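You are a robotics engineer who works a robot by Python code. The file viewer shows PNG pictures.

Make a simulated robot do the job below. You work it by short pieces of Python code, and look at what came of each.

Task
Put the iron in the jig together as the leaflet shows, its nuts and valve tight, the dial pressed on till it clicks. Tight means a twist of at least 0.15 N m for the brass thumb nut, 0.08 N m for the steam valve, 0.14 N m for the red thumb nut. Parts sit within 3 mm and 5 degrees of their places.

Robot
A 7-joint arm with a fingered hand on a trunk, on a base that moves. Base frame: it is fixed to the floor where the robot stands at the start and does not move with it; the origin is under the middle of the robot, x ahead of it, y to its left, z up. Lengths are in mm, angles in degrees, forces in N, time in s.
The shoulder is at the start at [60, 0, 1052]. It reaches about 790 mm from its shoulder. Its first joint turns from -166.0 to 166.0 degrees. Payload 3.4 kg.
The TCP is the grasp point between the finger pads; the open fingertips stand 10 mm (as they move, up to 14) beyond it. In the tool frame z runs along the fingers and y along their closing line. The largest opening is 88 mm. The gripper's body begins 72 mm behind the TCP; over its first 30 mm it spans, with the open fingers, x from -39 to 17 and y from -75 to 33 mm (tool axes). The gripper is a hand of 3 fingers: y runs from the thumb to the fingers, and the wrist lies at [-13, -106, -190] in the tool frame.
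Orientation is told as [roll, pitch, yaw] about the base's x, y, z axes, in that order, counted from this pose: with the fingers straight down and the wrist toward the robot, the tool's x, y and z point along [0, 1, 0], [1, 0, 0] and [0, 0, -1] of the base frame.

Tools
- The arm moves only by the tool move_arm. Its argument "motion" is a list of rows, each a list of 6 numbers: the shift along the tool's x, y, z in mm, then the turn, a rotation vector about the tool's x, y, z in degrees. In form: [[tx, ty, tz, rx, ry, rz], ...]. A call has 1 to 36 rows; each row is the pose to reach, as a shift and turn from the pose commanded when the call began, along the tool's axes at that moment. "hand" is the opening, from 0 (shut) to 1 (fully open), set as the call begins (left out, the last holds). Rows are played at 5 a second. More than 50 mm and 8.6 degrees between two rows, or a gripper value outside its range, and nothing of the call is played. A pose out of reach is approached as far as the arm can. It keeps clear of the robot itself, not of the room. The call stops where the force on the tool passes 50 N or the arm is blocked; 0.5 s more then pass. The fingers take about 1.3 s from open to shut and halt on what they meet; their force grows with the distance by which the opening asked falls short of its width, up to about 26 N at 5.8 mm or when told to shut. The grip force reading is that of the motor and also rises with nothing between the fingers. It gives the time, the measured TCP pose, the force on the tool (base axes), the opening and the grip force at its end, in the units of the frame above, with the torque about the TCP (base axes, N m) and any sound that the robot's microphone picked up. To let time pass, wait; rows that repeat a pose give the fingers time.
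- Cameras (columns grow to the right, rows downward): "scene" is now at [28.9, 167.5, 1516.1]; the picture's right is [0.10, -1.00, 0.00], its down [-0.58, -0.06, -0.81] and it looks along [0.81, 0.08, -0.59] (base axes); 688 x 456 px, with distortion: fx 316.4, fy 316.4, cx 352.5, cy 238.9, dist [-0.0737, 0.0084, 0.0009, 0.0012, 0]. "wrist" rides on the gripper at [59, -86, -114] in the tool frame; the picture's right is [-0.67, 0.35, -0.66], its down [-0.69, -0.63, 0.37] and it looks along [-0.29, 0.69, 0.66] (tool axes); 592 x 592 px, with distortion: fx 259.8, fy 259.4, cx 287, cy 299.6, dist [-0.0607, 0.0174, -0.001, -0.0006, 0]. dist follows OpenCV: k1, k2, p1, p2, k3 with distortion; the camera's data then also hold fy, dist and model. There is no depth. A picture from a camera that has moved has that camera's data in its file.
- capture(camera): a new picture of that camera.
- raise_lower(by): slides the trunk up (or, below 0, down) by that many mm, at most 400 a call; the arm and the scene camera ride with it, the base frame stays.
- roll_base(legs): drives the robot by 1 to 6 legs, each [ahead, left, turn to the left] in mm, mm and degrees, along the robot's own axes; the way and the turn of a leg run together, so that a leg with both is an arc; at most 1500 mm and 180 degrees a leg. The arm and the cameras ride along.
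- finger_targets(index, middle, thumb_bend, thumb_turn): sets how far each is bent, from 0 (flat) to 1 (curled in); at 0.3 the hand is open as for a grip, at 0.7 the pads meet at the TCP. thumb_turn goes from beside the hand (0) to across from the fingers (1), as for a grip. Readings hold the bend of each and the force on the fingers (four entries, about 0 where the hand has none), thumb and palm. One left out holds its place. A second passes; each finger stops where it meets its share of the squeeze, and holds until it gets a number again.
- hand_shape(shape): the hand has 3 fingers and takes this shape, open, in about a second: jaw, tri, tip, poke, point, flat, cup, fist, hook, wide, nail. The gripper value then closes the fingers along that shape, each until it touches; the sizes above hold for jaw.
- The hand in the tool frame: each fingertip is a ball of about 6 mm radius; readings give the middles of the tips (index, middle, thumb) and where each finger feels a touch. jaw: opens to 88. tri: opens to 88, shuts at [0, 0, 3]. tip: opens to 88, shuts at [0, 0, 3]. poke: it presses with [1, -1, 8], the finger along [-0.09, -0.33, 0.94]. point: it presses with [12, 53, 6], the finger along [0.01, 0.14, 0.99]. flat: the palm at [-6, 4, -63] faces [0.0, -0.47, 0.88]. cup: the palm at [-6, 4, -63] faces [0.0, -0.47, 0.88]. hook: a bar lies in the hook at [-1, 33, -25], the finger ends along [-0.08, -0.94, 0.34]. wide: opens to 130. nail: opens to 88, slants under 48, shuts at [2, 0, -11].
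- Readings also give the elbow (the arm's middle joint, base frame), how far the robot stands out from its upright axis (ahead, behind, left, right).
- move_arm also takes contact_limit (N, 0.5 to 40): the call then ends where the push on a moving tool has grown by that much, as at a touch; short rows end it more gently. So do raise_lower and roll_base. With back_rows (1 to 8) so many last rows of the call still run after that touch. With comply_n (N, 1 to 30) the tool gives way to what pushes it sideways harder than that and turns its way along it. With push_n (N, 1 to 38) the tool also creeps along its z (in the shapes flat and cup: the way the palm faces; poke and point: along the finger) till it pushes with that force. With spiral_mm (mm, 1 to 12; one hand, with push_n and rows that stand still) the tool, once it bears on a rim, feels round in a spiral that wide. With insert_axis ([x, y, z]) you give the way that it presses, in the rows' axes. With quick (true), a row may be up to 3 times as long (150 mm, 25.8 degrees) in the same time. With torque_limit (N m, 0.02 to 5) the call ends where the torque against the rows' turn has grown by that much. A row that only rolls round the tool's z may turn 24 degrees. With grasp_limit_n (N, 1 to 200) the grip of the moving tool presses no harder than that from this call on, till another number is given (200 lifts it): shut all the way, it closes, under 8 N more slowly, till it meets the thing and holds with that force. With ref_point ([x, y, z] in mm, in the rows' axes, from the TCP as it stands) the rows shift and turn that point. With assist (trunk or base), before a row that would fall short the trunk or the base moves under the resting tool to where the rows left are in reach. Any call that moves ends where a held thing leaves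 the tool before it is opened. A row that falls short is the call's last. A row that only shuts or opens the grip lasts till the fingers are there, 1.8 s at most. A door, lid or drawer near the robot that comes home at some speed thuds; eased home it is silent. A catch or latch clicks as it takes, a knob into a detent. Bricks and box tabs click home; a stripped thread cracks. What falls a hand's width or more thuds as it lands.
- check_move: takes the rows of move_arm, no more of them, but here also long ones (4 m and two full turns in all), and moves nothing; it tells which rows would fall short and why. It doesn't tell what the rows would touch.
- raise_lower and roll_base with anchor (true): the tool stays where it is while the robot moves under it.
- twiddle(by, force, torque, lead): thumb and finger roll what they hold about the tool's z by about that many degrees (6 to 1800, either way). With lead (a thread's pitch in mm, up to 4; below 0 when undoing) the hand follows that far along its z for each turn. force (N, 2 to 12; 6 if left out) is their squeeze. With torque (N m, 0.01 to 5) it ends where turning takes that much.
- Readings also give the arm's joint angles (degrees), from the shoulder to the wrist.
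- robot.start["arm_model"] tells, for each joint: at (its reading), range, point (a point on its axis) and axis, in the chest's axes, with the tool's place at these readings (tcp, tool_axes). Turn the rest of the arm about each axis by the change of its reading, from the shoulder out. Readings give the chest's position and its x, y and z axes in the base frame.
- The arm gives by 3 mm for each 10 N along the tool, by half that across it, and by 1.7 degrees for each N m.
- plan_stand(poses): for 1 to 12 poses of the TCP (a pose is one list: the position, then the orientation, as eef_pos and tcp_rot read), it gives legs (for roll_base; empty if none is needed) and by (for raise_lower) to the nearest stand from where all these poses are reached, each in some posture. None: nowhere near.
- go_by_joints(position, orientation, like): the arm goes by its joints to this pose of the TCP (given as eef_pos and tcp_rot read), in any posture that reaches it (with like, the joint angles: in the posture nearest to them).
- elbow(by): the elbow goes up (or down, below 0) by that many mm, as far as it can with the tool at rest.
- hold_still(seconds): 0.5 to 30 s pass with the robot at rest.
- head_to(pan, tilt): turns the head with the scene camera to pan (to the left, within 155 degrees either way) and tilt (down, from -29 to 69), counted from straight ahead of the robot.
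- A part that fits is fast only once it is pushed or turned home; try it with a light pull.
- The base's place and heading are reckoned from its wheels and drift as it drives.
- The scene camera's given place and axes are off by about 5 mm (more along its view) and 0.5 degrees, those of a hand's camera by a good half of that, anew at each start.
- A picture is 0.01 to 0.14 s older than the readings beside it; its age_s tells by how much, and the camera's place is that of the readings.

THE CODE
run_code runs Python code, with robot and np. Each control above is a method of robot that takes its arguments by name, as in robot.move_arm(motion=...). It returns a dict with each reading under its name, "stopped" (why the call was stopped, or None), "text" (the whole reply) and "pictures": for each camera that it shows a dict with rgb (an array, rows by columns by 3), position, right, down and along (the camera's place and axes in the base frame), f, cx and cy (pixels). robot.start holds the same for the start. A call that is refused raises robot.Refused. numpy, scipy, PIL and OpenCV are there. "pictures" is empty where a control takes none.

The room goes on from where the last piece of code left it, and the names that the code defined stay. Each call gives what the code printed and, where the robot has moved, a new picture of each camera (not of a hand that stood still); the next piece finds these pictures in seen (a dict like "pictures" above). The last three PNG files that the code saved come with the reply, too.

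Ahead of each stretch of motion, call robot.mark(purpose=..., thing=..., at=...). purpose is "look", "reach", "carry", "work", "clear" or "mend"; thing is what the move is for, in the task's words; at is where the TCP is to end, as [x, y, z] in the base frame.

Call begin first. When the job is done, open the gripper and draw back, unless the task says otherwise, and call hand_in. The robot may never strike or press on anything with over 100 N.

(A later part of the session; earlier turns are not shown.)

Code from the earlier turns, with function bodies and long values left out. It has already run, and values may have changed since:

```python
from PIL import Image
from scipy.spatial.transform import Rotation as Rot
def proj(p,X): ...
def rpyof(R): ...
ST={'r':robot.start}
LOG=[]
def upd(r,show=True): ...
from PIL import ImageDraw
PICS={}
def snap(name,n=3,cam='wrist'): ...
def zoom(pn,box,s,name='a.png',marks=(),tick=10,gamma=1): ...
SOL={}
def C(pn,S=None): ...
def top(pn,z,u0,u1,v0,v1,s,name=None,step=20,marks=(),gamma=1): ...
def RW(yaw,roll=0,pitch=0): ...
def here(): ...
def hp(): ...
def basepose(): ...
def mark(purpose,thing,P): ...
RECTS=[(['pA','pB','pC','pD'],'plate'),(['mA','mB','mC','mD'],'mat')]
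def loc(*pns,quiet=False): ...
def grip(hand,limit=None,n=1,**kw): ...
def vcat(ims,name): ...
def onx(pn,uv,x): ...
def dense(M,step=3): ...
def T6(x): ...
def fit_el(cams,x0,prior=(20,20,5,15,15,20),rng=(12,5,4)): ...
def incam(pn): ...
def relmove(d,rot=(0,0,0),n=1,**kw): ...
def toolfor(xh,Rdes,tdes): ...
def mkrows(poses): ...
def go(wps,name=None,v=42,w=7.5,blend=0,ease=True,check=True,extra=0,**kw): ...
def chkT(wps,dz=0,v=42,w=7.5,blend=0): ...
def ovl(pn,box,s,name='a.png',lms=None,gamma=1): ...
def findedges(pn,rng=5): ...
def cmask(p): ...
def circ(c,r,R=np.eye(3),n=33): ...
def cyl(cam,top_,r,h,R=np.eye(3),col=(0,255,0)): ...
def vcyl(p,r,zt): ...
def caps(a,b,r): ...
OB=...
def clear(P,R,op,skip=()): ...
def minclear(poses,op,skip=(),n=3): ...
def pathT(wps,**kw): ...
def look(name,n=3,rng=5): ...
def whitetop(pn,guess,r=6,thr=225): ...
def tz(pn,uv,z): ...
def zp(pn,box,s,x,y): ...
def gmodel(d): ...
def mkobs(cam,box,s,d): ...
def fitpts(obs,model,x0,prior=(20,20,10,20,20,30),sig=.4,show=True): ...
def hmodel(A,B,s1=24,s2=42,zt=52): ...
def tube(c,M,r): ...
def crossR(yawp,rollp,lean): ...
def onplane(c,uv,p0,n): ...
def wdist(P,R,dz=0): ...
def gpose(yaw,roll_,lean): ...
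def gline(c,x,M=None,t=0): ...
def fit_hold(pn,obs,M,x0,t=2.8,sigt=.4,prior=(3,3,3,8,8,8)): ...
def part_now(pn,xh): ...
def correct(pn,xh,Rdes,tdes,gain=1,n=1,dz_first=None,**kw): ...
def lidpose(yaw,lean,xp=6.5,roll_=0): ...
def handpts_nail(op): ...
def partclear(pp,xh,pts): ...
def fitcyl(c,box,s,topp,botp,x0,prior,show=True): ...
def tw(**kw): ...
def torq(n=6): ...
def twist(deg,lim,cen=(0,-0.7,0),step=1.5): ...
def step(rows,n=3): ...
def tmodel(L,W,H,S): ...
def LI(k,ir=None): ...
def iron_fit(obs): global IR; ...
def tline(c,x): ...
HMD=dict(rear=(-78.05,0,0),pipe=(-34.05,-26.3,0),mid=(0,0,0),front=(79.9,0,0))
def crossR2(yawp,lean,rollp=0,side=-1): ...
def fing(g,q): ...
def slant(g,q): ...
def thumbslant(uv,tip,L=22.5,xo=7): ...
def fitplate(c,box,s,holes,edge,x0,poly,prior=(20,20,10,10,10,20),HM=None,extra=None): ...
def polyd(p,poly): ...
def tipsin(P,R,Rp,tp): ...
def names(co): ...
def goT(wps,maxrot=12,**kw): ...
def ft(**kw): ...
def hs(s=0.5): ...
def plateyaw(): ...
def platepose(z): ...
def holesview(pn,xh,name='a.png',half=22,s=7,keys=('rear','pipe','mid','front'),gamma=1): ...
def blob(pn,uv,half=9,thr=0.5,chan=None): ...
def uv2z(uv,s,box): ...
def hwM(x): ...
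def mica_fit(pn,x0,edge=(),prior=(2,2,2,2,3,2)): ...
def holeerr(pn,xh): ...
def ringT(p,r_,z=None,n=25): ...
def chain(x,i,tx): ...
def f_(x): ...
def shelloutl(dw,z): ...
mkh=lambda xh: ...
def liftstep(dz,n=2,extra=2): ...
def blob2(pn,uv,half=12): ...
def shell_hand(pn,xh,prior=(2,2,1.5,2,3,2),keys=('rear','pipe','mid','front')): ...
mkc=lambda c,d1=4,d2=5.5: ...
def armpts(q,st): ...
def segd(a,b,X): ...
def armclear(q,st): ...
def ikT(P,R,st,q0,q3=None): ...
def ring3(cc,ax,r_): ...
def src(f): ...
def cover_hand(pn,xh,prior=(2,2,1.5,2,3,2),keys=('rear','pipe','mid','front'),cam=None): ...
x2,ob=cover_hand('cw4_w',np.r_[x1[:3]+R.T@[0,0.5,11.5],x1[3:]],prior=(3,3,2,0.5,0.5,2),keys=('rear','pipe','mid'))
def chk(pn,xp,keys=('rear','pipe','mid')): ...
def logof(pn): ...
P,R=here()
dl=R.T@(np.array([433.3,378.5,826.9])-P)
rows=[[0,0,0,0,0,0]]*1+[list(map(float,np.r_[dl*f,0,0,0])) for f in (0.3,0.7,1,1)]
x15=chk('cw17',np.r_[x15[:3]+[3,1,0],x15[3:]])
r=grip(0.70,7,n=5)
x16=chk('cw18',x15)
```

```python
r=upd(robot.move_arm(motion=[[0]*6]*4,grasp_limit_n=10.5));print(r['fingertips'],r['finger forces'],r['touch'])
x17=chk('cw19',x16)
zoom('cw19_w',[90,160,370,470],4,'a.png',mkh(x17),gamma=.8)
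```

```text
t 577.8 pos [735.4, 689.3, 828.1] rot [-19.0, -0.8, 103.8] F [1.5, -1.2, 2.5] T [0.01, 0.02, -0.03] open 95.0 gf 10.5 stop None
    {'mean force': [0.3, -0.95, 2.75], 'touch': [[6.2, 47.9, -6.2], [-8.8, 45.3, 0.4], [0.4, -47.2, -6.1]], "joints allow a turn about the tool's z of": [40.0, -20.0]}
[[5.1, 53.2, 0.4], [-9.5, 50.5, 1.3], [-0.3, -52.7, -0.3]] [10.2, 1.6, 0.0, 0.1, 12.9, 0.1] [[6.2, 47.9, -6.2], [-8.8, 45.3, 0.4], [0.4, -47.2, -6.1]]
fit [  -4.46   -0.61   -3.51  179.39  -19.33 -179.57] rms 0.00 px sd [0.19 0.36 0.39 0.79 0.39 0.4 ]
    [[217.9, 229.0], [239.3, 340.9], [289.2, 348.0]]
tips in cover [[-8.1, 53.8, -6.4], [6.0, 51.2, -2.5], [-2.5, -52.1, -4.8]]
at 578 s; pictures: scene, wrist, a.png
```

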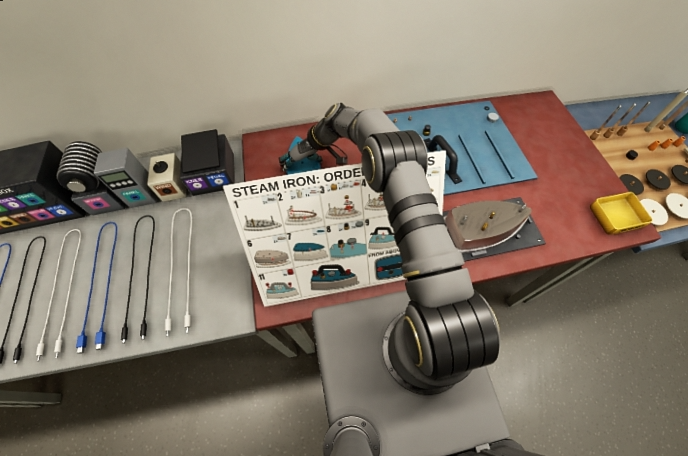

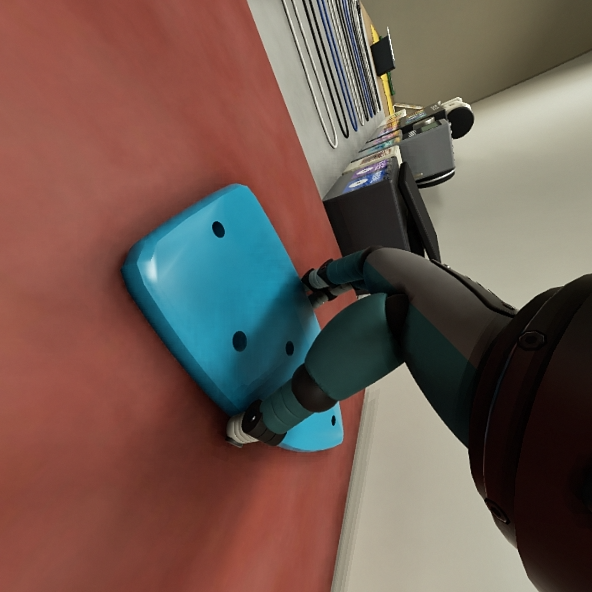

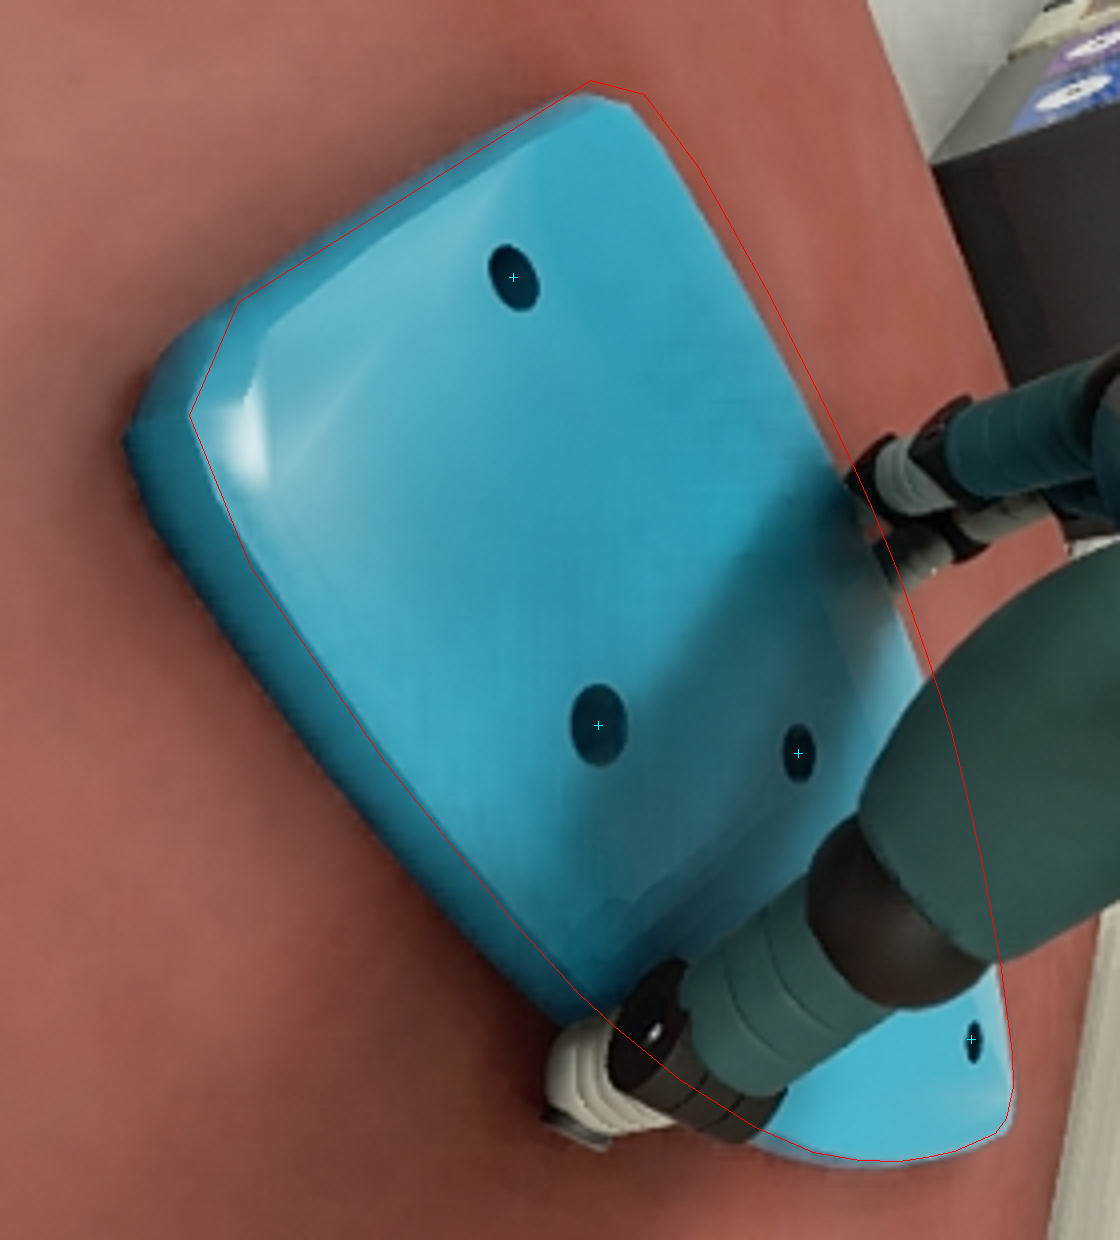

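```python
mark('carry','blue cover',np.array([125.,-51.,890.]))
r=liftstep(11,n=3,extra=4);print(r['time'],r['opening'],r['grasp_force'],r['bend'])
snap('cw20',3)
Image.fromarray(PICS['cw20_w']['rgb']).crop((90,160,370,470)).resize((1120,1240),Image.BICUBIC).save('a.png')
x18=chk('cw20',x17)
part_now('cw20_w',x18)
zoom('cw20_w',[90,160,370,470],4,'a.png',mkh(x18),gamma=.8)
```

```text
z 838.0 meanF [0.31, -0.12, -1.0] T [0.0, -0.01, -0.01] touch [[5.2, 47.8, -5.0], [-8.6, 46.0, 0.5], [0.5, -48.2, -5.4]] tips [[5.1, 53.2, 0.4], [-9.5, 50.5, 1.3], [-0.3, -52.7, -0.3]] [8.5, 1.7, 0.0, 0.0, 10.8, 0.1] None
579.4 94.4 10.5 [0.27, 0.3, 0.38, 0.97]
fit [  -4.1    -0.53   -3.04  179.5   -17.57 -179.59] rms 0.01 px sd [0.19 0.36 0.4  0.82 0.4  0.4 ]
    [[213.3, 230.4], [236.5, 340.7], [288.4, 347.7]]
tips in cover [[-8.1, 53.7, -5.7], [6.1, 51.1, -2.2], [-2.4, -52.2, -4.1]]
  part at [436.42 377.2  842.15] rpy [ 0.42 -1.4   1.44]
at 579 s; pictures: scene, wrist, a.png
```

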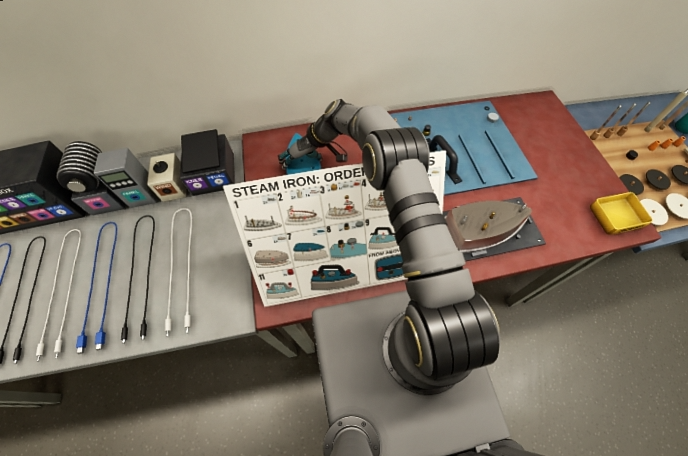

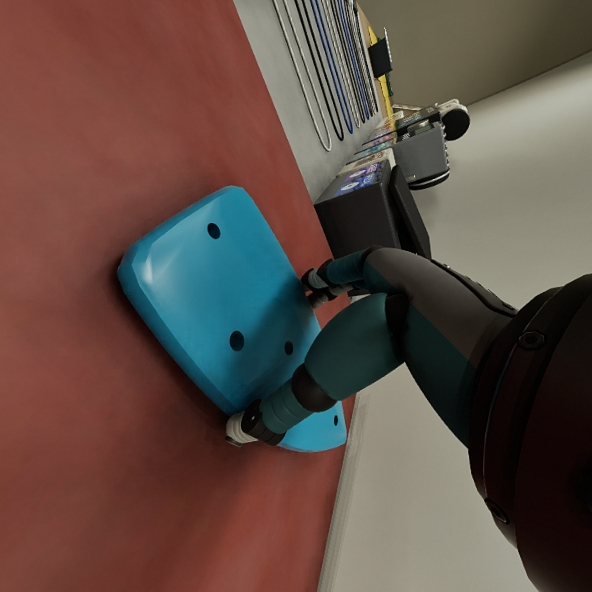

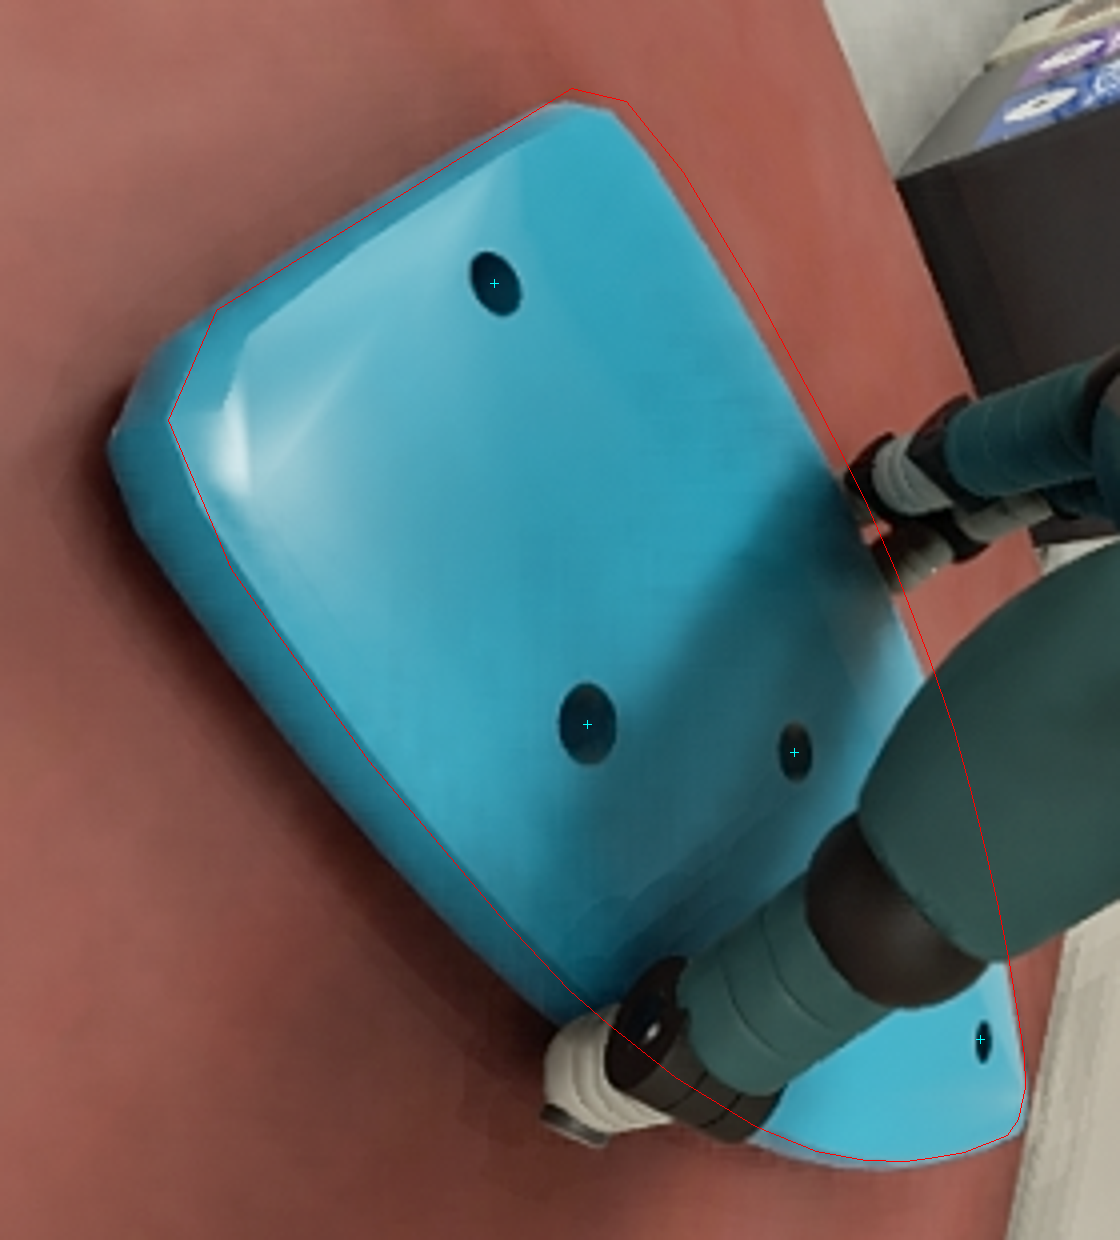

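```python
P,R=here()
r=goT([(np.array([405,290,843.]),RW(91.8,-19,-0.8)),(np.array([385,215,846.]),RW(90,-19,-0.8))],v=24,w=2,blend=30)
print(r['fingertips'],r['finger forces'],r.get('touch'))
snap('cw21',3)
Image.fromarray(PICS['cw21_w']['rgb']).crop((90,160,370,470)).resize((1120,1240),Image.BICUBIC).save('a.png')
x19=chk('cw21',x18)
part_now('cw21_w',x19)
zoom('cw21_w',[90,160,370,470],4,'a.png',mkh(x19),gamma=.8)
```

```text
t 580.5 pos [734.6, 666.3, 840.4] rot [-19.1, -1.3, 103.8] F [0.0, 0.1, -0.4] T [-0.02, 0.03, -0.02] open 83.1 gf 0.1 stop stopped in row 4: the held thing left the tool; the commanded pose is now the measured one
    {"joints allow a turn about the tool's z of": [40.0, -20.0], 'stopped in row 4': 'the held thing left the tool; the commanded pose is now the measured one'}
  T: [427.6 354.8 840.4] yaw 91.8 roll -19.1 pitch -1.3 q [2, 68, 9, 59, 45, 46, -128] chest z 1112.8
[[5.9, 54.7, 0.6], [-9.2, 50.3, 3.1], [1.3, -51.6, 0.9]] [0.1, 0.0, 0.0, 0.0, 0.0, 0.1] None
Traceback (most recent call last):
  File "code307", line 6, in <module>
    x19=chk('cw21',x18)
  File "code297", line 2, in chk
    snap(pn,3);x_,ob=cover_hand(pn+'_w',xp,prior=(3,3,3,3,4,2),keys=keys)
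                     ~~~~~~~~~~^^^^^^^^^^^^^^^^^^^^^^^^^^^^^^^^^^^^^^^^^^
  File "code281", line 9, in cover_hand
    for it in range(3): uv=blob2(pn,uv,h_)
                           ~~~~~^^^^^^^^^^
  File "code253", line 3, in blob2
    a=PICS[pn]['rgb'].astype(float)[...,1];u0,v0=int(round(uv[0])),int(round(uv[1]));w=a[v0-half:v0+half+1,u0-half:u0+half+1]
                                                     ~~~~~^^^^^^^
ValueError: cannot convert float NaN to integer
at 581 s; pictures: scene, wrist, a.png
```

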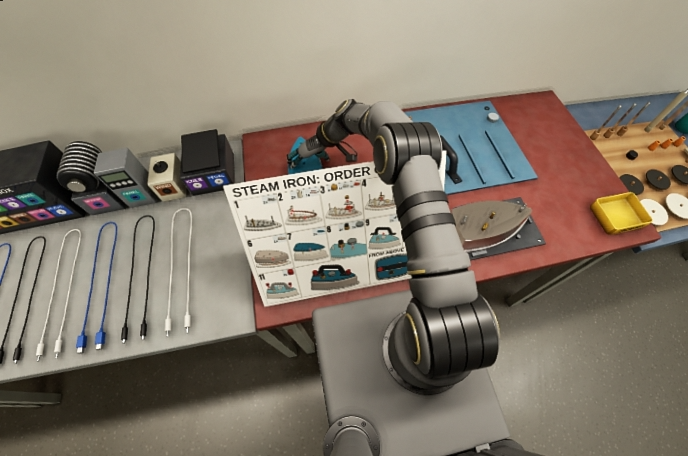

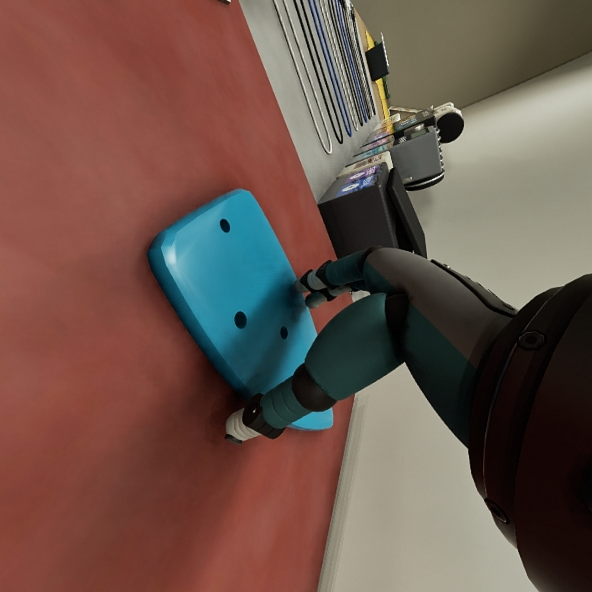

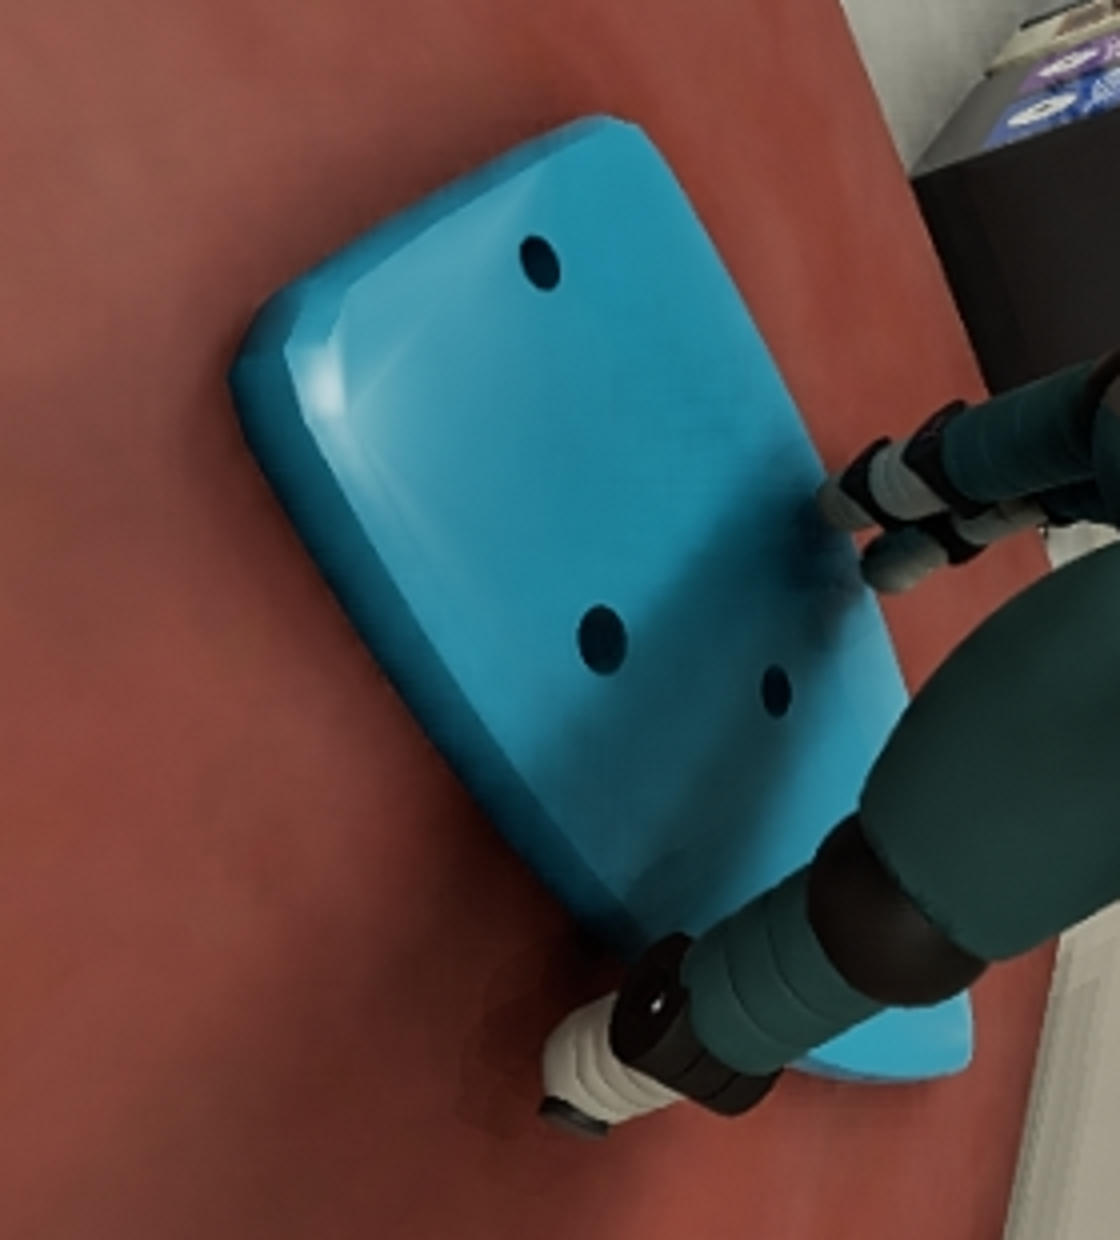

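```python
pl=[p for p in PICS if (p.startswith('sh') or p.startswith('cv')) and p.endswith('_w')]
def lg(pn):
    t=PICS[pn]['tips'];P_=PICS[pn].get('_P',None)
    c=[h for h in LOG if h.get('fingertips')==[list(x) for x in np.array(t).tolist()]]
    return c[-1] if c else None
sel=[]
for pn in pl:
    h=lg(pn)
    if h and h['opening']<113: sel.append(pn);print(pn,h['time'],h['opening'],h['grasp_force'],h['fingertips'],h['finger forces'][:2])
sel=sel[:20]
ims=[zoom(pn,[292,254,334,296],7,None,gamma=0.6) for pn in sel]
o=Image.new('RGB',(294*5,294*4))
for i,im in enumerate(ims):
    ImageDraw.Draw(im).text((5,5),sel[i]+' %.0f'%lg(sel[i])['opening'],fill=(255,255,0));o.paste(im,((i%5)*294,(i//5)*294))
o.save('a.png')
ol=shelloutl(0,0);print(ol[ol[:,1]>0].round(1))
```

```text
sh0_w 468.1 102.5 0.0 [[7.0, 66.5, -7.5], [-9.1, 83.1, -9.6], [3.0, -51.7, 0.9]] [0.0, 0.0]
sh4_w 478.8 111.5 0.1 [[5.4, 61.7, -5.3], [-8.4, 61.2, -2.7], [0.3, -60.3, -4.6]] [0.1, 0.0]
sh5_w 480.3 101.7 12.2 [[5.4, 56.4, -2.3], [-9.6, 53.5, 0.5], [-2.3, -56.7, -1.6]] [6.7, 3.3]
sh6_w 481.7 110.2 0.1 [[5.2, 60.5, -5.3], [-9.2, 61.5, -3.9], [-0.9, -62.5, -5.0]] [0.0, 0.0]
sh7_w 482.9 103.0 12.2 [[4.4, 57.7, -2.1], [-9.3, 55.7, -0.5], [-1.1, -58.5, -3.8]] [10.6, 2.4]
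sh8_w 484.8 90.2 12.0 [[5.1, 50.5, 2.7], [-9.6, 45.7, 3.6], [-0.6, -50.7, 0.0]] [9.1, 1.7]
sh11_w 490.0 101.2 25.8 [[4.9, 55.1, -1.7], [-9.1, 52.9, 0.9], [0.2, -61.0, -3.7]] [22.3, 10.3]
sh12_w 491.9 99.1 25.8 [[5.0, 54.4, -0.7], [-9.9, 50.6, 1.9], [0.2, -61.0, -3.7]] [20.8, 9.1]
sh13_w 496.5 96.4 26.1 [[2.9, 51.7, -0.1], [-11.7, 49.8, 3.4], [2.9, -61.0, -3.8]] [18.1, 8.0]
sh16_w 505.5 99.3 26.2 [[5.2, 56.2, -0.9], [-9.1, 53.3, 0.5], [0.0, -57.9, -3.1]] [17.1, 8.8]
sh17_w 510.6 96.1 25.9 [[4.7, 54.4, -0.5], [-9.2, 52.9, 1.8], [1.0, -57.6, -1.6]] [18.0, 10.4]
sh18_w 510.6 96.1 25.9 [[4.7, 54.4, -0.5], [-9.2, 52.9, 1.8], [1.0, -57.6, -1.6]] [18.0, 10.4]
sh19_w 512.3 95.8 25.8 [[6.1, 55.9, -0.8], [-7.6, 54.2, 1.6], [0.0, -57.2, -1.5]] [17.1, 11.2]
sh20_w 517.9 95.9 26.3 [[5.5, 55.4, -0.8], [-9.5, 53.6, 2.7], [-0.2, -58.1, -2.2]] [16.7, 11.9]
sh21_w 525.4 96.0 25.5 [[5.5, 55.4, -0.8], [-9.7, 51.7, 3.1], [0.1, -57.9, -3.0]] [16.3, 11.3]
sh22_w 525.4 96.0 25.5 [[5.5, 55.4, -0.8], [-9.7, 51.7, 3.1], [0.1, -57.9, -3.0]] [16.3, 11.3]
sh23_w 528.1 96.0 26.2 [[4.3, 54.2, -1.4], [-9.7, 51.7, 3.1], [-0.4, -59.1, -3.0]] [16.0, 11.2]
sh24_w 532.8 96.0 26.1 [[4.3, 54.2, -1.4], [-9.7, 51.7, 3.1], [0.3, -57.7, -3.5]] [16.1, 11.7]
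sh25_w 532.8 96.0 26.1 [[4.3, 54.2, -1.4], [-9.7, 51.7, 3.1], [0.3, -57.7, -3.5]] [16.1, 11.7]
sh26_w 534.4 95.2 26.6 [[4.2, 53.9, -1.7], [-9.7, 51.7, 3.1], [0.3, -57.7, -3.5]] [15.8, 11.1]
cv0_w 545.0 112.4 0.1 [[5.9, 63.3, -5.1], [-8.3, 62.1, -4.8], [-0.3, -62.8, -6.7]] [0.0, 0.0]
cv1_w 546.5 111.6 0.0 [[4.5, 60.5, -3.8], [-9.5, 61.2, -3.5], [0.6, -61.9, -4.7]] [0.0, 0.1]
[[-85.   31.    0. ]
 [-82.5  36.5   0. ]
 [-72.5  39.9   0. ]
 [-52.   42.3   0. ]
 [-30.   43.4   0. ]
 [-17.   43.5   0. ]
 [-10.   43.1   0. ]
 [  4.   41.7   0. ]
 [ 22.   38.5   0. ]
 [ 37.   34.6   0. ]
 [ 50.   29.7   0. ]
 [ 62.   24.3   0. ]
 [ 71.   19.5   0. ]
 [ 81.   14.    0. ]
 [ 96.7   3.3   0. ]
 [ 98.2   1.5   0. ]
 [-85.   31.    0. ]]
at 581 s; pictures: a.png
```

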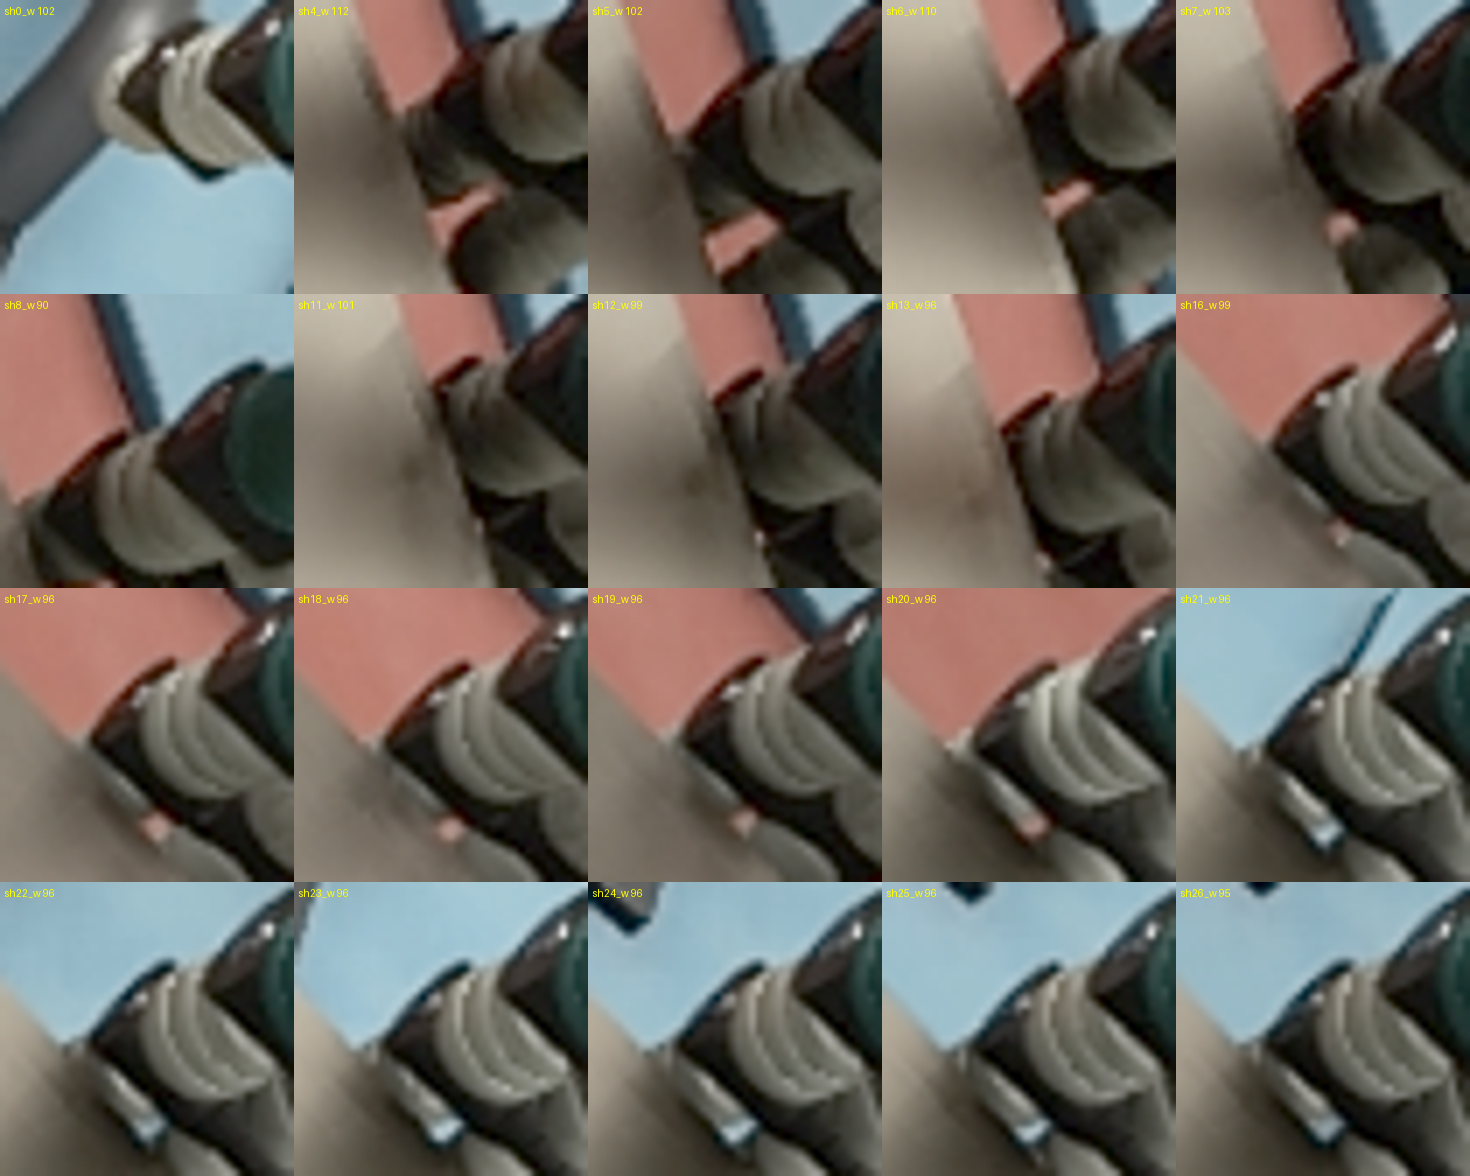

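```python
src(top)
print([ (k,PICS[k]['stand']) for k in PICS if k.endswith('_s')][-14:])
zoom('cw3_s',[235,110,300,340],5,'b.png')
print({k:v for k,v in OB.items()})
print(RECTS.keys() if hasattr(RECTS,'keys') else RECTS)
print([k for k in SOL if k[0] not in('noise','stand')])
```

```text
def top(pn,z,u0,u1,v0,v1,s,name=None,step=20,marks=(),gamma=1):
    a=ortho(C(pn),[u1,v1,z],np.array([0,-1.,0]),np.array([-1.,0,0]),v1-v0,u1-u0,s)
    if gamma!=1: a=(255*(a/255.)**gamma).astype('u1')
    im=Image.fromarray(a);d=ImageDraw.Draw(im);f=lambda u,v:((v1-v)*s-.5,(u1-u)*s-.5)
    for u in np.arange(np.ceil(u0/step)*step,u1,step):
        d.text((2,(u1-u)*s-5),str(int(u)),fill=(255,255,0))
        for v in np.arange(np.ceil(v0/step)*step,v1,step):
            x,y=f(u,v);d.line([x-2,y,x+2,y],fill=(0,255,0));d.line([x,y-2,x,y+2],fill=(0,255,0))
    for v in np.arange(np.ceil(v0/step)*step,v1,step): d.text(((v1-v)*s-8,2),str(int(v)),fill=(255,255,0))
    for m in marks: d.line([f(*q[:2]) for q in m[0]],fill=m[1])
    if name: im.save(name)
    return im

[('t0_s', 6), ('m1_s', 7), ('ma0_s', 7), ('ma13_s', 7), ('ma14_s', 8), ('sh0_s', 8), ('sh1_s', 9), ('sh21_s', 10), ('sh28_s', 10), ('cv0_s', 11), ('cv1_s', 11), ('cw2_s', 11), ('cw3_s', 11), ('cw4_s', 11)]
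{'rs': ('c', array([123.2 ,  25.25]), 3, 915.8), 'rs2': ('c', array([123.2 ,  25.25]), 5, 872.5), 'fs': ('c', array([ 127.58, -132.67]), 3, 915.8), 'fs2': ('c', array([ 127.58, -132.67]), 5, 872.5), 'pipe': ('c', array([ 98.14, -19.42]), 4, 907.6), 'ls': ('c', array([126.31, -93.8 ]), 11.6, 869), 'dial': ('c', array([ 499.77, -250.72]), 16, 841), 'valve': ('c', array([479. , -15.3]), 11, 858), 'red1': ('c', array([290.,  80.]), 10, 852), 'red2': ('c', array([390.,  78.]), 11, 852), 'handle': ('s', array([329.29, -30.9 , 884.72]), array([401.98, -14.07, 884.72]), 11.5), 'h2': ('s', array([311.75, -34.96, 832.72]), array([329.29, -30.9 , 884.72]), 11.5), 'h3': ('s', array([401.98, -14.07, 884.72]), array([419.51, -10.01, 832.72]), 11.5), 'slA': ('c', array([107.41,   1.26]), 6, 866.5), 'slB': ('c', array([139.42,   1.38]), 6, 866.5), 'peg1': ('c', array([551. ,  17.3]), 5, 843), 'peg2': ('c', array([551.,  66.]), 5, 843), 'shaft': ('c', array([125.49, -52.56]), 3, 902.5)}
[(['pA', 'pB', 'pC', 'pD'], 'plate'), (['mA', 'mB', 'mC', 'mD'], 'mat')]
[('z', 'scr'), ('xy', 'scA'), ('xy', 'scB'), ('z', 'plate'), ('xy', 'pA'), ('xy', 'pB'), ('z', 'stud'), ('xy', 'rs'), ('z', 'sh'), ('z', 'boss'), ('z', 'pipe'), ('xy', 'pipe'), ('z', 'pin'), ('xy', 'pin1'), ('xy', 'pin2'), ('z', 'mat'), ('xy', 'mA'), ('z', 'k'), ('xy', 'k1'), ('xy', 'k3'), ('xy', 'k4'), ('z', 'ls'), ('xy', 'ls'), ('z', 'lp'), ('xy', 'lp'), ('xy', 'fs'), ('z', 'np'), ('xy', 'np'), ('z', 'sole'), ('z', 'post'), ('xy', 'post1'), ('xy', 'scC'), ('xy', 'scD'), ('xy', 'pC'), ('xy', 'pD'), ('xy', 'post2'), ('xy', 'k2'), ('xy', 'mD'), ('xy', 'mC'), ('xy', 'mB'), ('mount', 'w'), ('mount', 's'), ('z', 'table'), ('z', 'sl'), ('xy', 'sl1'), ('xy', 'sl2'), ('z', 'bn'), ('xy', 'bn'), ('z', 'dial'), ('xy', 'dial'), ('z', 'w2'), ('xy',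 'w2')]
at 581 s; pictures: b.png
```

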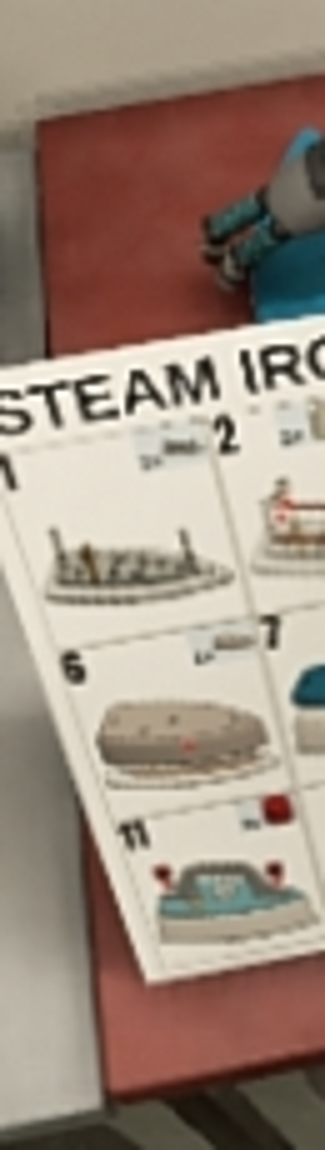

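```python
for k in ('mA','mB','mC','mD','pA','pB','pC','pD'): print(k,SOL[('xy',k)].round(1))
# pictures that see the point well
def best(pt,n=8):
    out=[]
    for pn in PICS:
        try: c=C(pn)
        except Exception: continue
        d=np.array(pt)-np.array(c['position']);L=np.linalg.norm(d)
        if d@np.array(c['along'])<0.5*L: continue
        uv=proj(c,np.array(pt,float))[0];H_,W_=PICS[pn]['rgb'].shape[:2]
        if 10<uv[0]<W_-10 and 10<uv[1]<H_-10: out.append((round(L/c['f']/abs(d[2]/L),2),pn,uv.round()))
    return sorted(out,key=lambda x:x[0])[:n]
print(best([450,50,830],25))
top('sh28_s',828.2,230,620,-80,300,2.5,'a.png')
```

```text
mA [248.5  94.7]
mB [588.5  95.7]
mC [ 589.3 -283.5]
mD [ 249.5 -284.5]
pA [48.5 71.9]
pB [198.1  72.3]
pC [ 198.8 -202. ]
pD [  49.3 -202.5]
[(np.float64(0.86), 'g4_w', array([271., 349.])), (np.float64(0.88), 'g5_w', array([274., 352.])), (np.float64(0.9), 'g3_w', array([268., 354.])), (np.float64(0.9), 'g6_w', array([244., 354.])), (np.float64(0.92), 'g2_w', array([245., 367.])), (np.float64(1.02), 'l1_w', array([232., 171.])), (np.float64(1.05), 'l4_w', array([237., 169.])), (np.float64(1.11), 'l3_w', array([254., 157.])), (np.float64(1.12), 'l2_w', array([253., 154.])), (np.float64(1.47), 'ga0_w', array([264., 336.])), (np.float64(1.47), 'g0_w', array([264., 336.])), (np.float64(1.47), 'g1_w', array([264., 336.])), (np.float64(2.21), 'el11_w', array([69., 16.])), (np.float64(2.34), 'el1_w', array([146., 117.])), (np.float64(2.39), 'el10_w', array([128.,  92.])), (np.float64(2.4), 'ma13_w', array([265., 232.])), (np.float64(2.46), 'el16_w', array([156., 128.])), (np.float64(2.58), 'el7_w', array([133.,  69.])), (np.float64(2.58), 'el8_w', array([132.,  70.])), (np.float64(2.58), 'el9_w', array([132.,  70.])), (np.float64(2.6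), 'el4_w', array([166.,  86.])), (np.float64(2.61), 'el6_w', array([137.,  73.])), (np.float64(2.63), 'n1_w', array([228., 180.])), (np.float64(2.66), 'el5_w', array([137.,  68.])), (np.float64(2.66), 'el20_w', array([105.,  23.]))]
at 581 s; pictures: a.png
```

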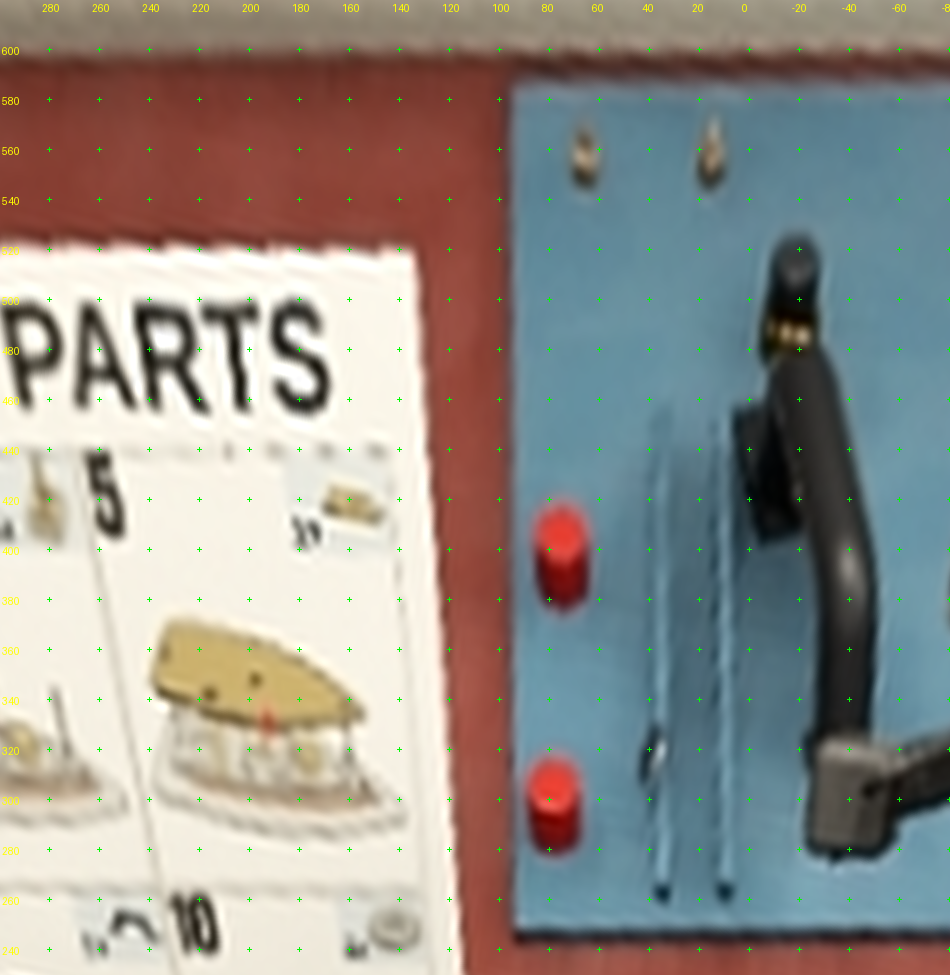

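```python
ob=[(C('cw21_w'),k,blob2('cw21_w',blob2('cw21_w',uv,h_),h_)) for k,uv,h_ in (('rear',(225,226),12),('pipe',(240.5,320),13),('mid',(284,333),10))]
xc3=fitpts(ob,HMD,[434,365,832.5,0.4,0.2,1],prior=(20,20,.5,.2,.2,10))
Rcv,tcv=T6(xc3)
top('g4_w',837,380,500,-20,110,6,'a.png',step=10,gamma=.8)
top('l1_w',837,380,500,-20,110,6,'b.png',step=10,gamma=.8)
# centroid of outline
o_=shelloutl(6,0)[:,:2];x_,y_=o_.T;cr_=x_[:-1]*y_[1:]-x_[1:]*y_[:-1];print('centroid',((x_[:-1]+x_[1:])*cr_).sum()/(3*cr_.sum()),'area',cr_.sum()/2)
def runclear(wp,q0,cz=None,n=4):
    bp=basepose();s_=(bp[0],bp[1],bp[2],cz or ST['r']['chest position'][2]);qq=np.array(q0,float);prev=None
    for P_,R_ in wp:
        seq=[(P_,R_)] if prev is None else [(prev[0]+(P_-prev[0])*t,Rot.from_rotvec(Rot.from_matrix(R_@prev[1].T).as_rotvec()*t).as_matrix()@prev[1]) for t in np.linspace(0,1,n+1)[1:]]
        mn={};em=0
        for a,b in seq:
            qq,e=ikT(a,b,s_,qq);c_=armclear(qq,s_);em=max(em,e)
            for k in c_: mn[k]=min(mn.get(k,999),c_[k])
        prev=(P_,R_);print(P_.round(),rpyof(R_).round(),qq.round(),round(em,1),mn)
wp=[(np.array([432,365,827.]),RW(92,-19,-.8)),(np.array([440,300,827.]),RW(55,-19,-.8)),(np.array([455,245,827.]),RW(15,-19,-.8)),(np.array([470,212,827.]),RW(-9,-19,-.8)),(np.array([455,128,836.]),RW(-9,-24,-.8)),(np.array([455,128,826.]),RW(-9,-4.5,3))]
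runclear(wp,ST['r']['joint angles']);print(chkT(wp))
```

```text
fit [434.09 372.26 832.19   0.4    0.2   -0.75] rms 0.09 px sd [0.25 0.44 0.37 0.2  0.18 0.34]
centroid -6.872705618134872 area -15305.0554837148
[432. 365. 827.] [-19.  -1.  92.] [   1.   71.    9.   56.   44.   46. -127.] 0.0 {'fore': 17, 'fore2': 9, 'elbow': 45, 'upper': 55, 'wrist': 159, 'hand': 157}
[440. 300. 827.] [-19.  -1.  55.] [   6.   60.   12.   78.   60.   14. -120.] 0.0 {'fore': 18, 'fore2': 17, 'elbow': 61, 'upper': 71, 'wrist': 115, 'hand': 119}
[455. 245. 827.] [-19.  -1.  15.] [  -1.   60.    7.   77.   95.  -12. -120.] 0.0 {'fore': 17, 'fore2': 32, 'elbow': 91, 'upper': 101, 'wrist': 108, 'hand': 112}
[470. 212. 827.] [-19.  -1.  -9.] [  -1.   68.   10.   62.  108.  -32. -119.] 0.0 {'fore': 20, 'fore2': 16, 'elbow': 59, 'upper': 69, 'wrist': 121, 'hand': 124}
[455. 128. 836.] [-24.  -1.  -9.] [   5.   63.    5.   70.  104.  -28. -119.] 0.0 {'fore': 21, 'fore2': 19, 'elbow': 64, 'upper': 74, 'wrist': 132, 'hand': 136}
[455. 128. 826.] [-4.  3. -9.] [  23.   67.   25.   67.  119.  -23. -142.] 0.0 {'fore': 16, 'fore2': 19, 'elbow': 75, 'upper': 85, 'wrist': 131, 'hand': 135}
every row is in reach
at 581 s; pictures: scene, wrist, a.png, b.png
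```

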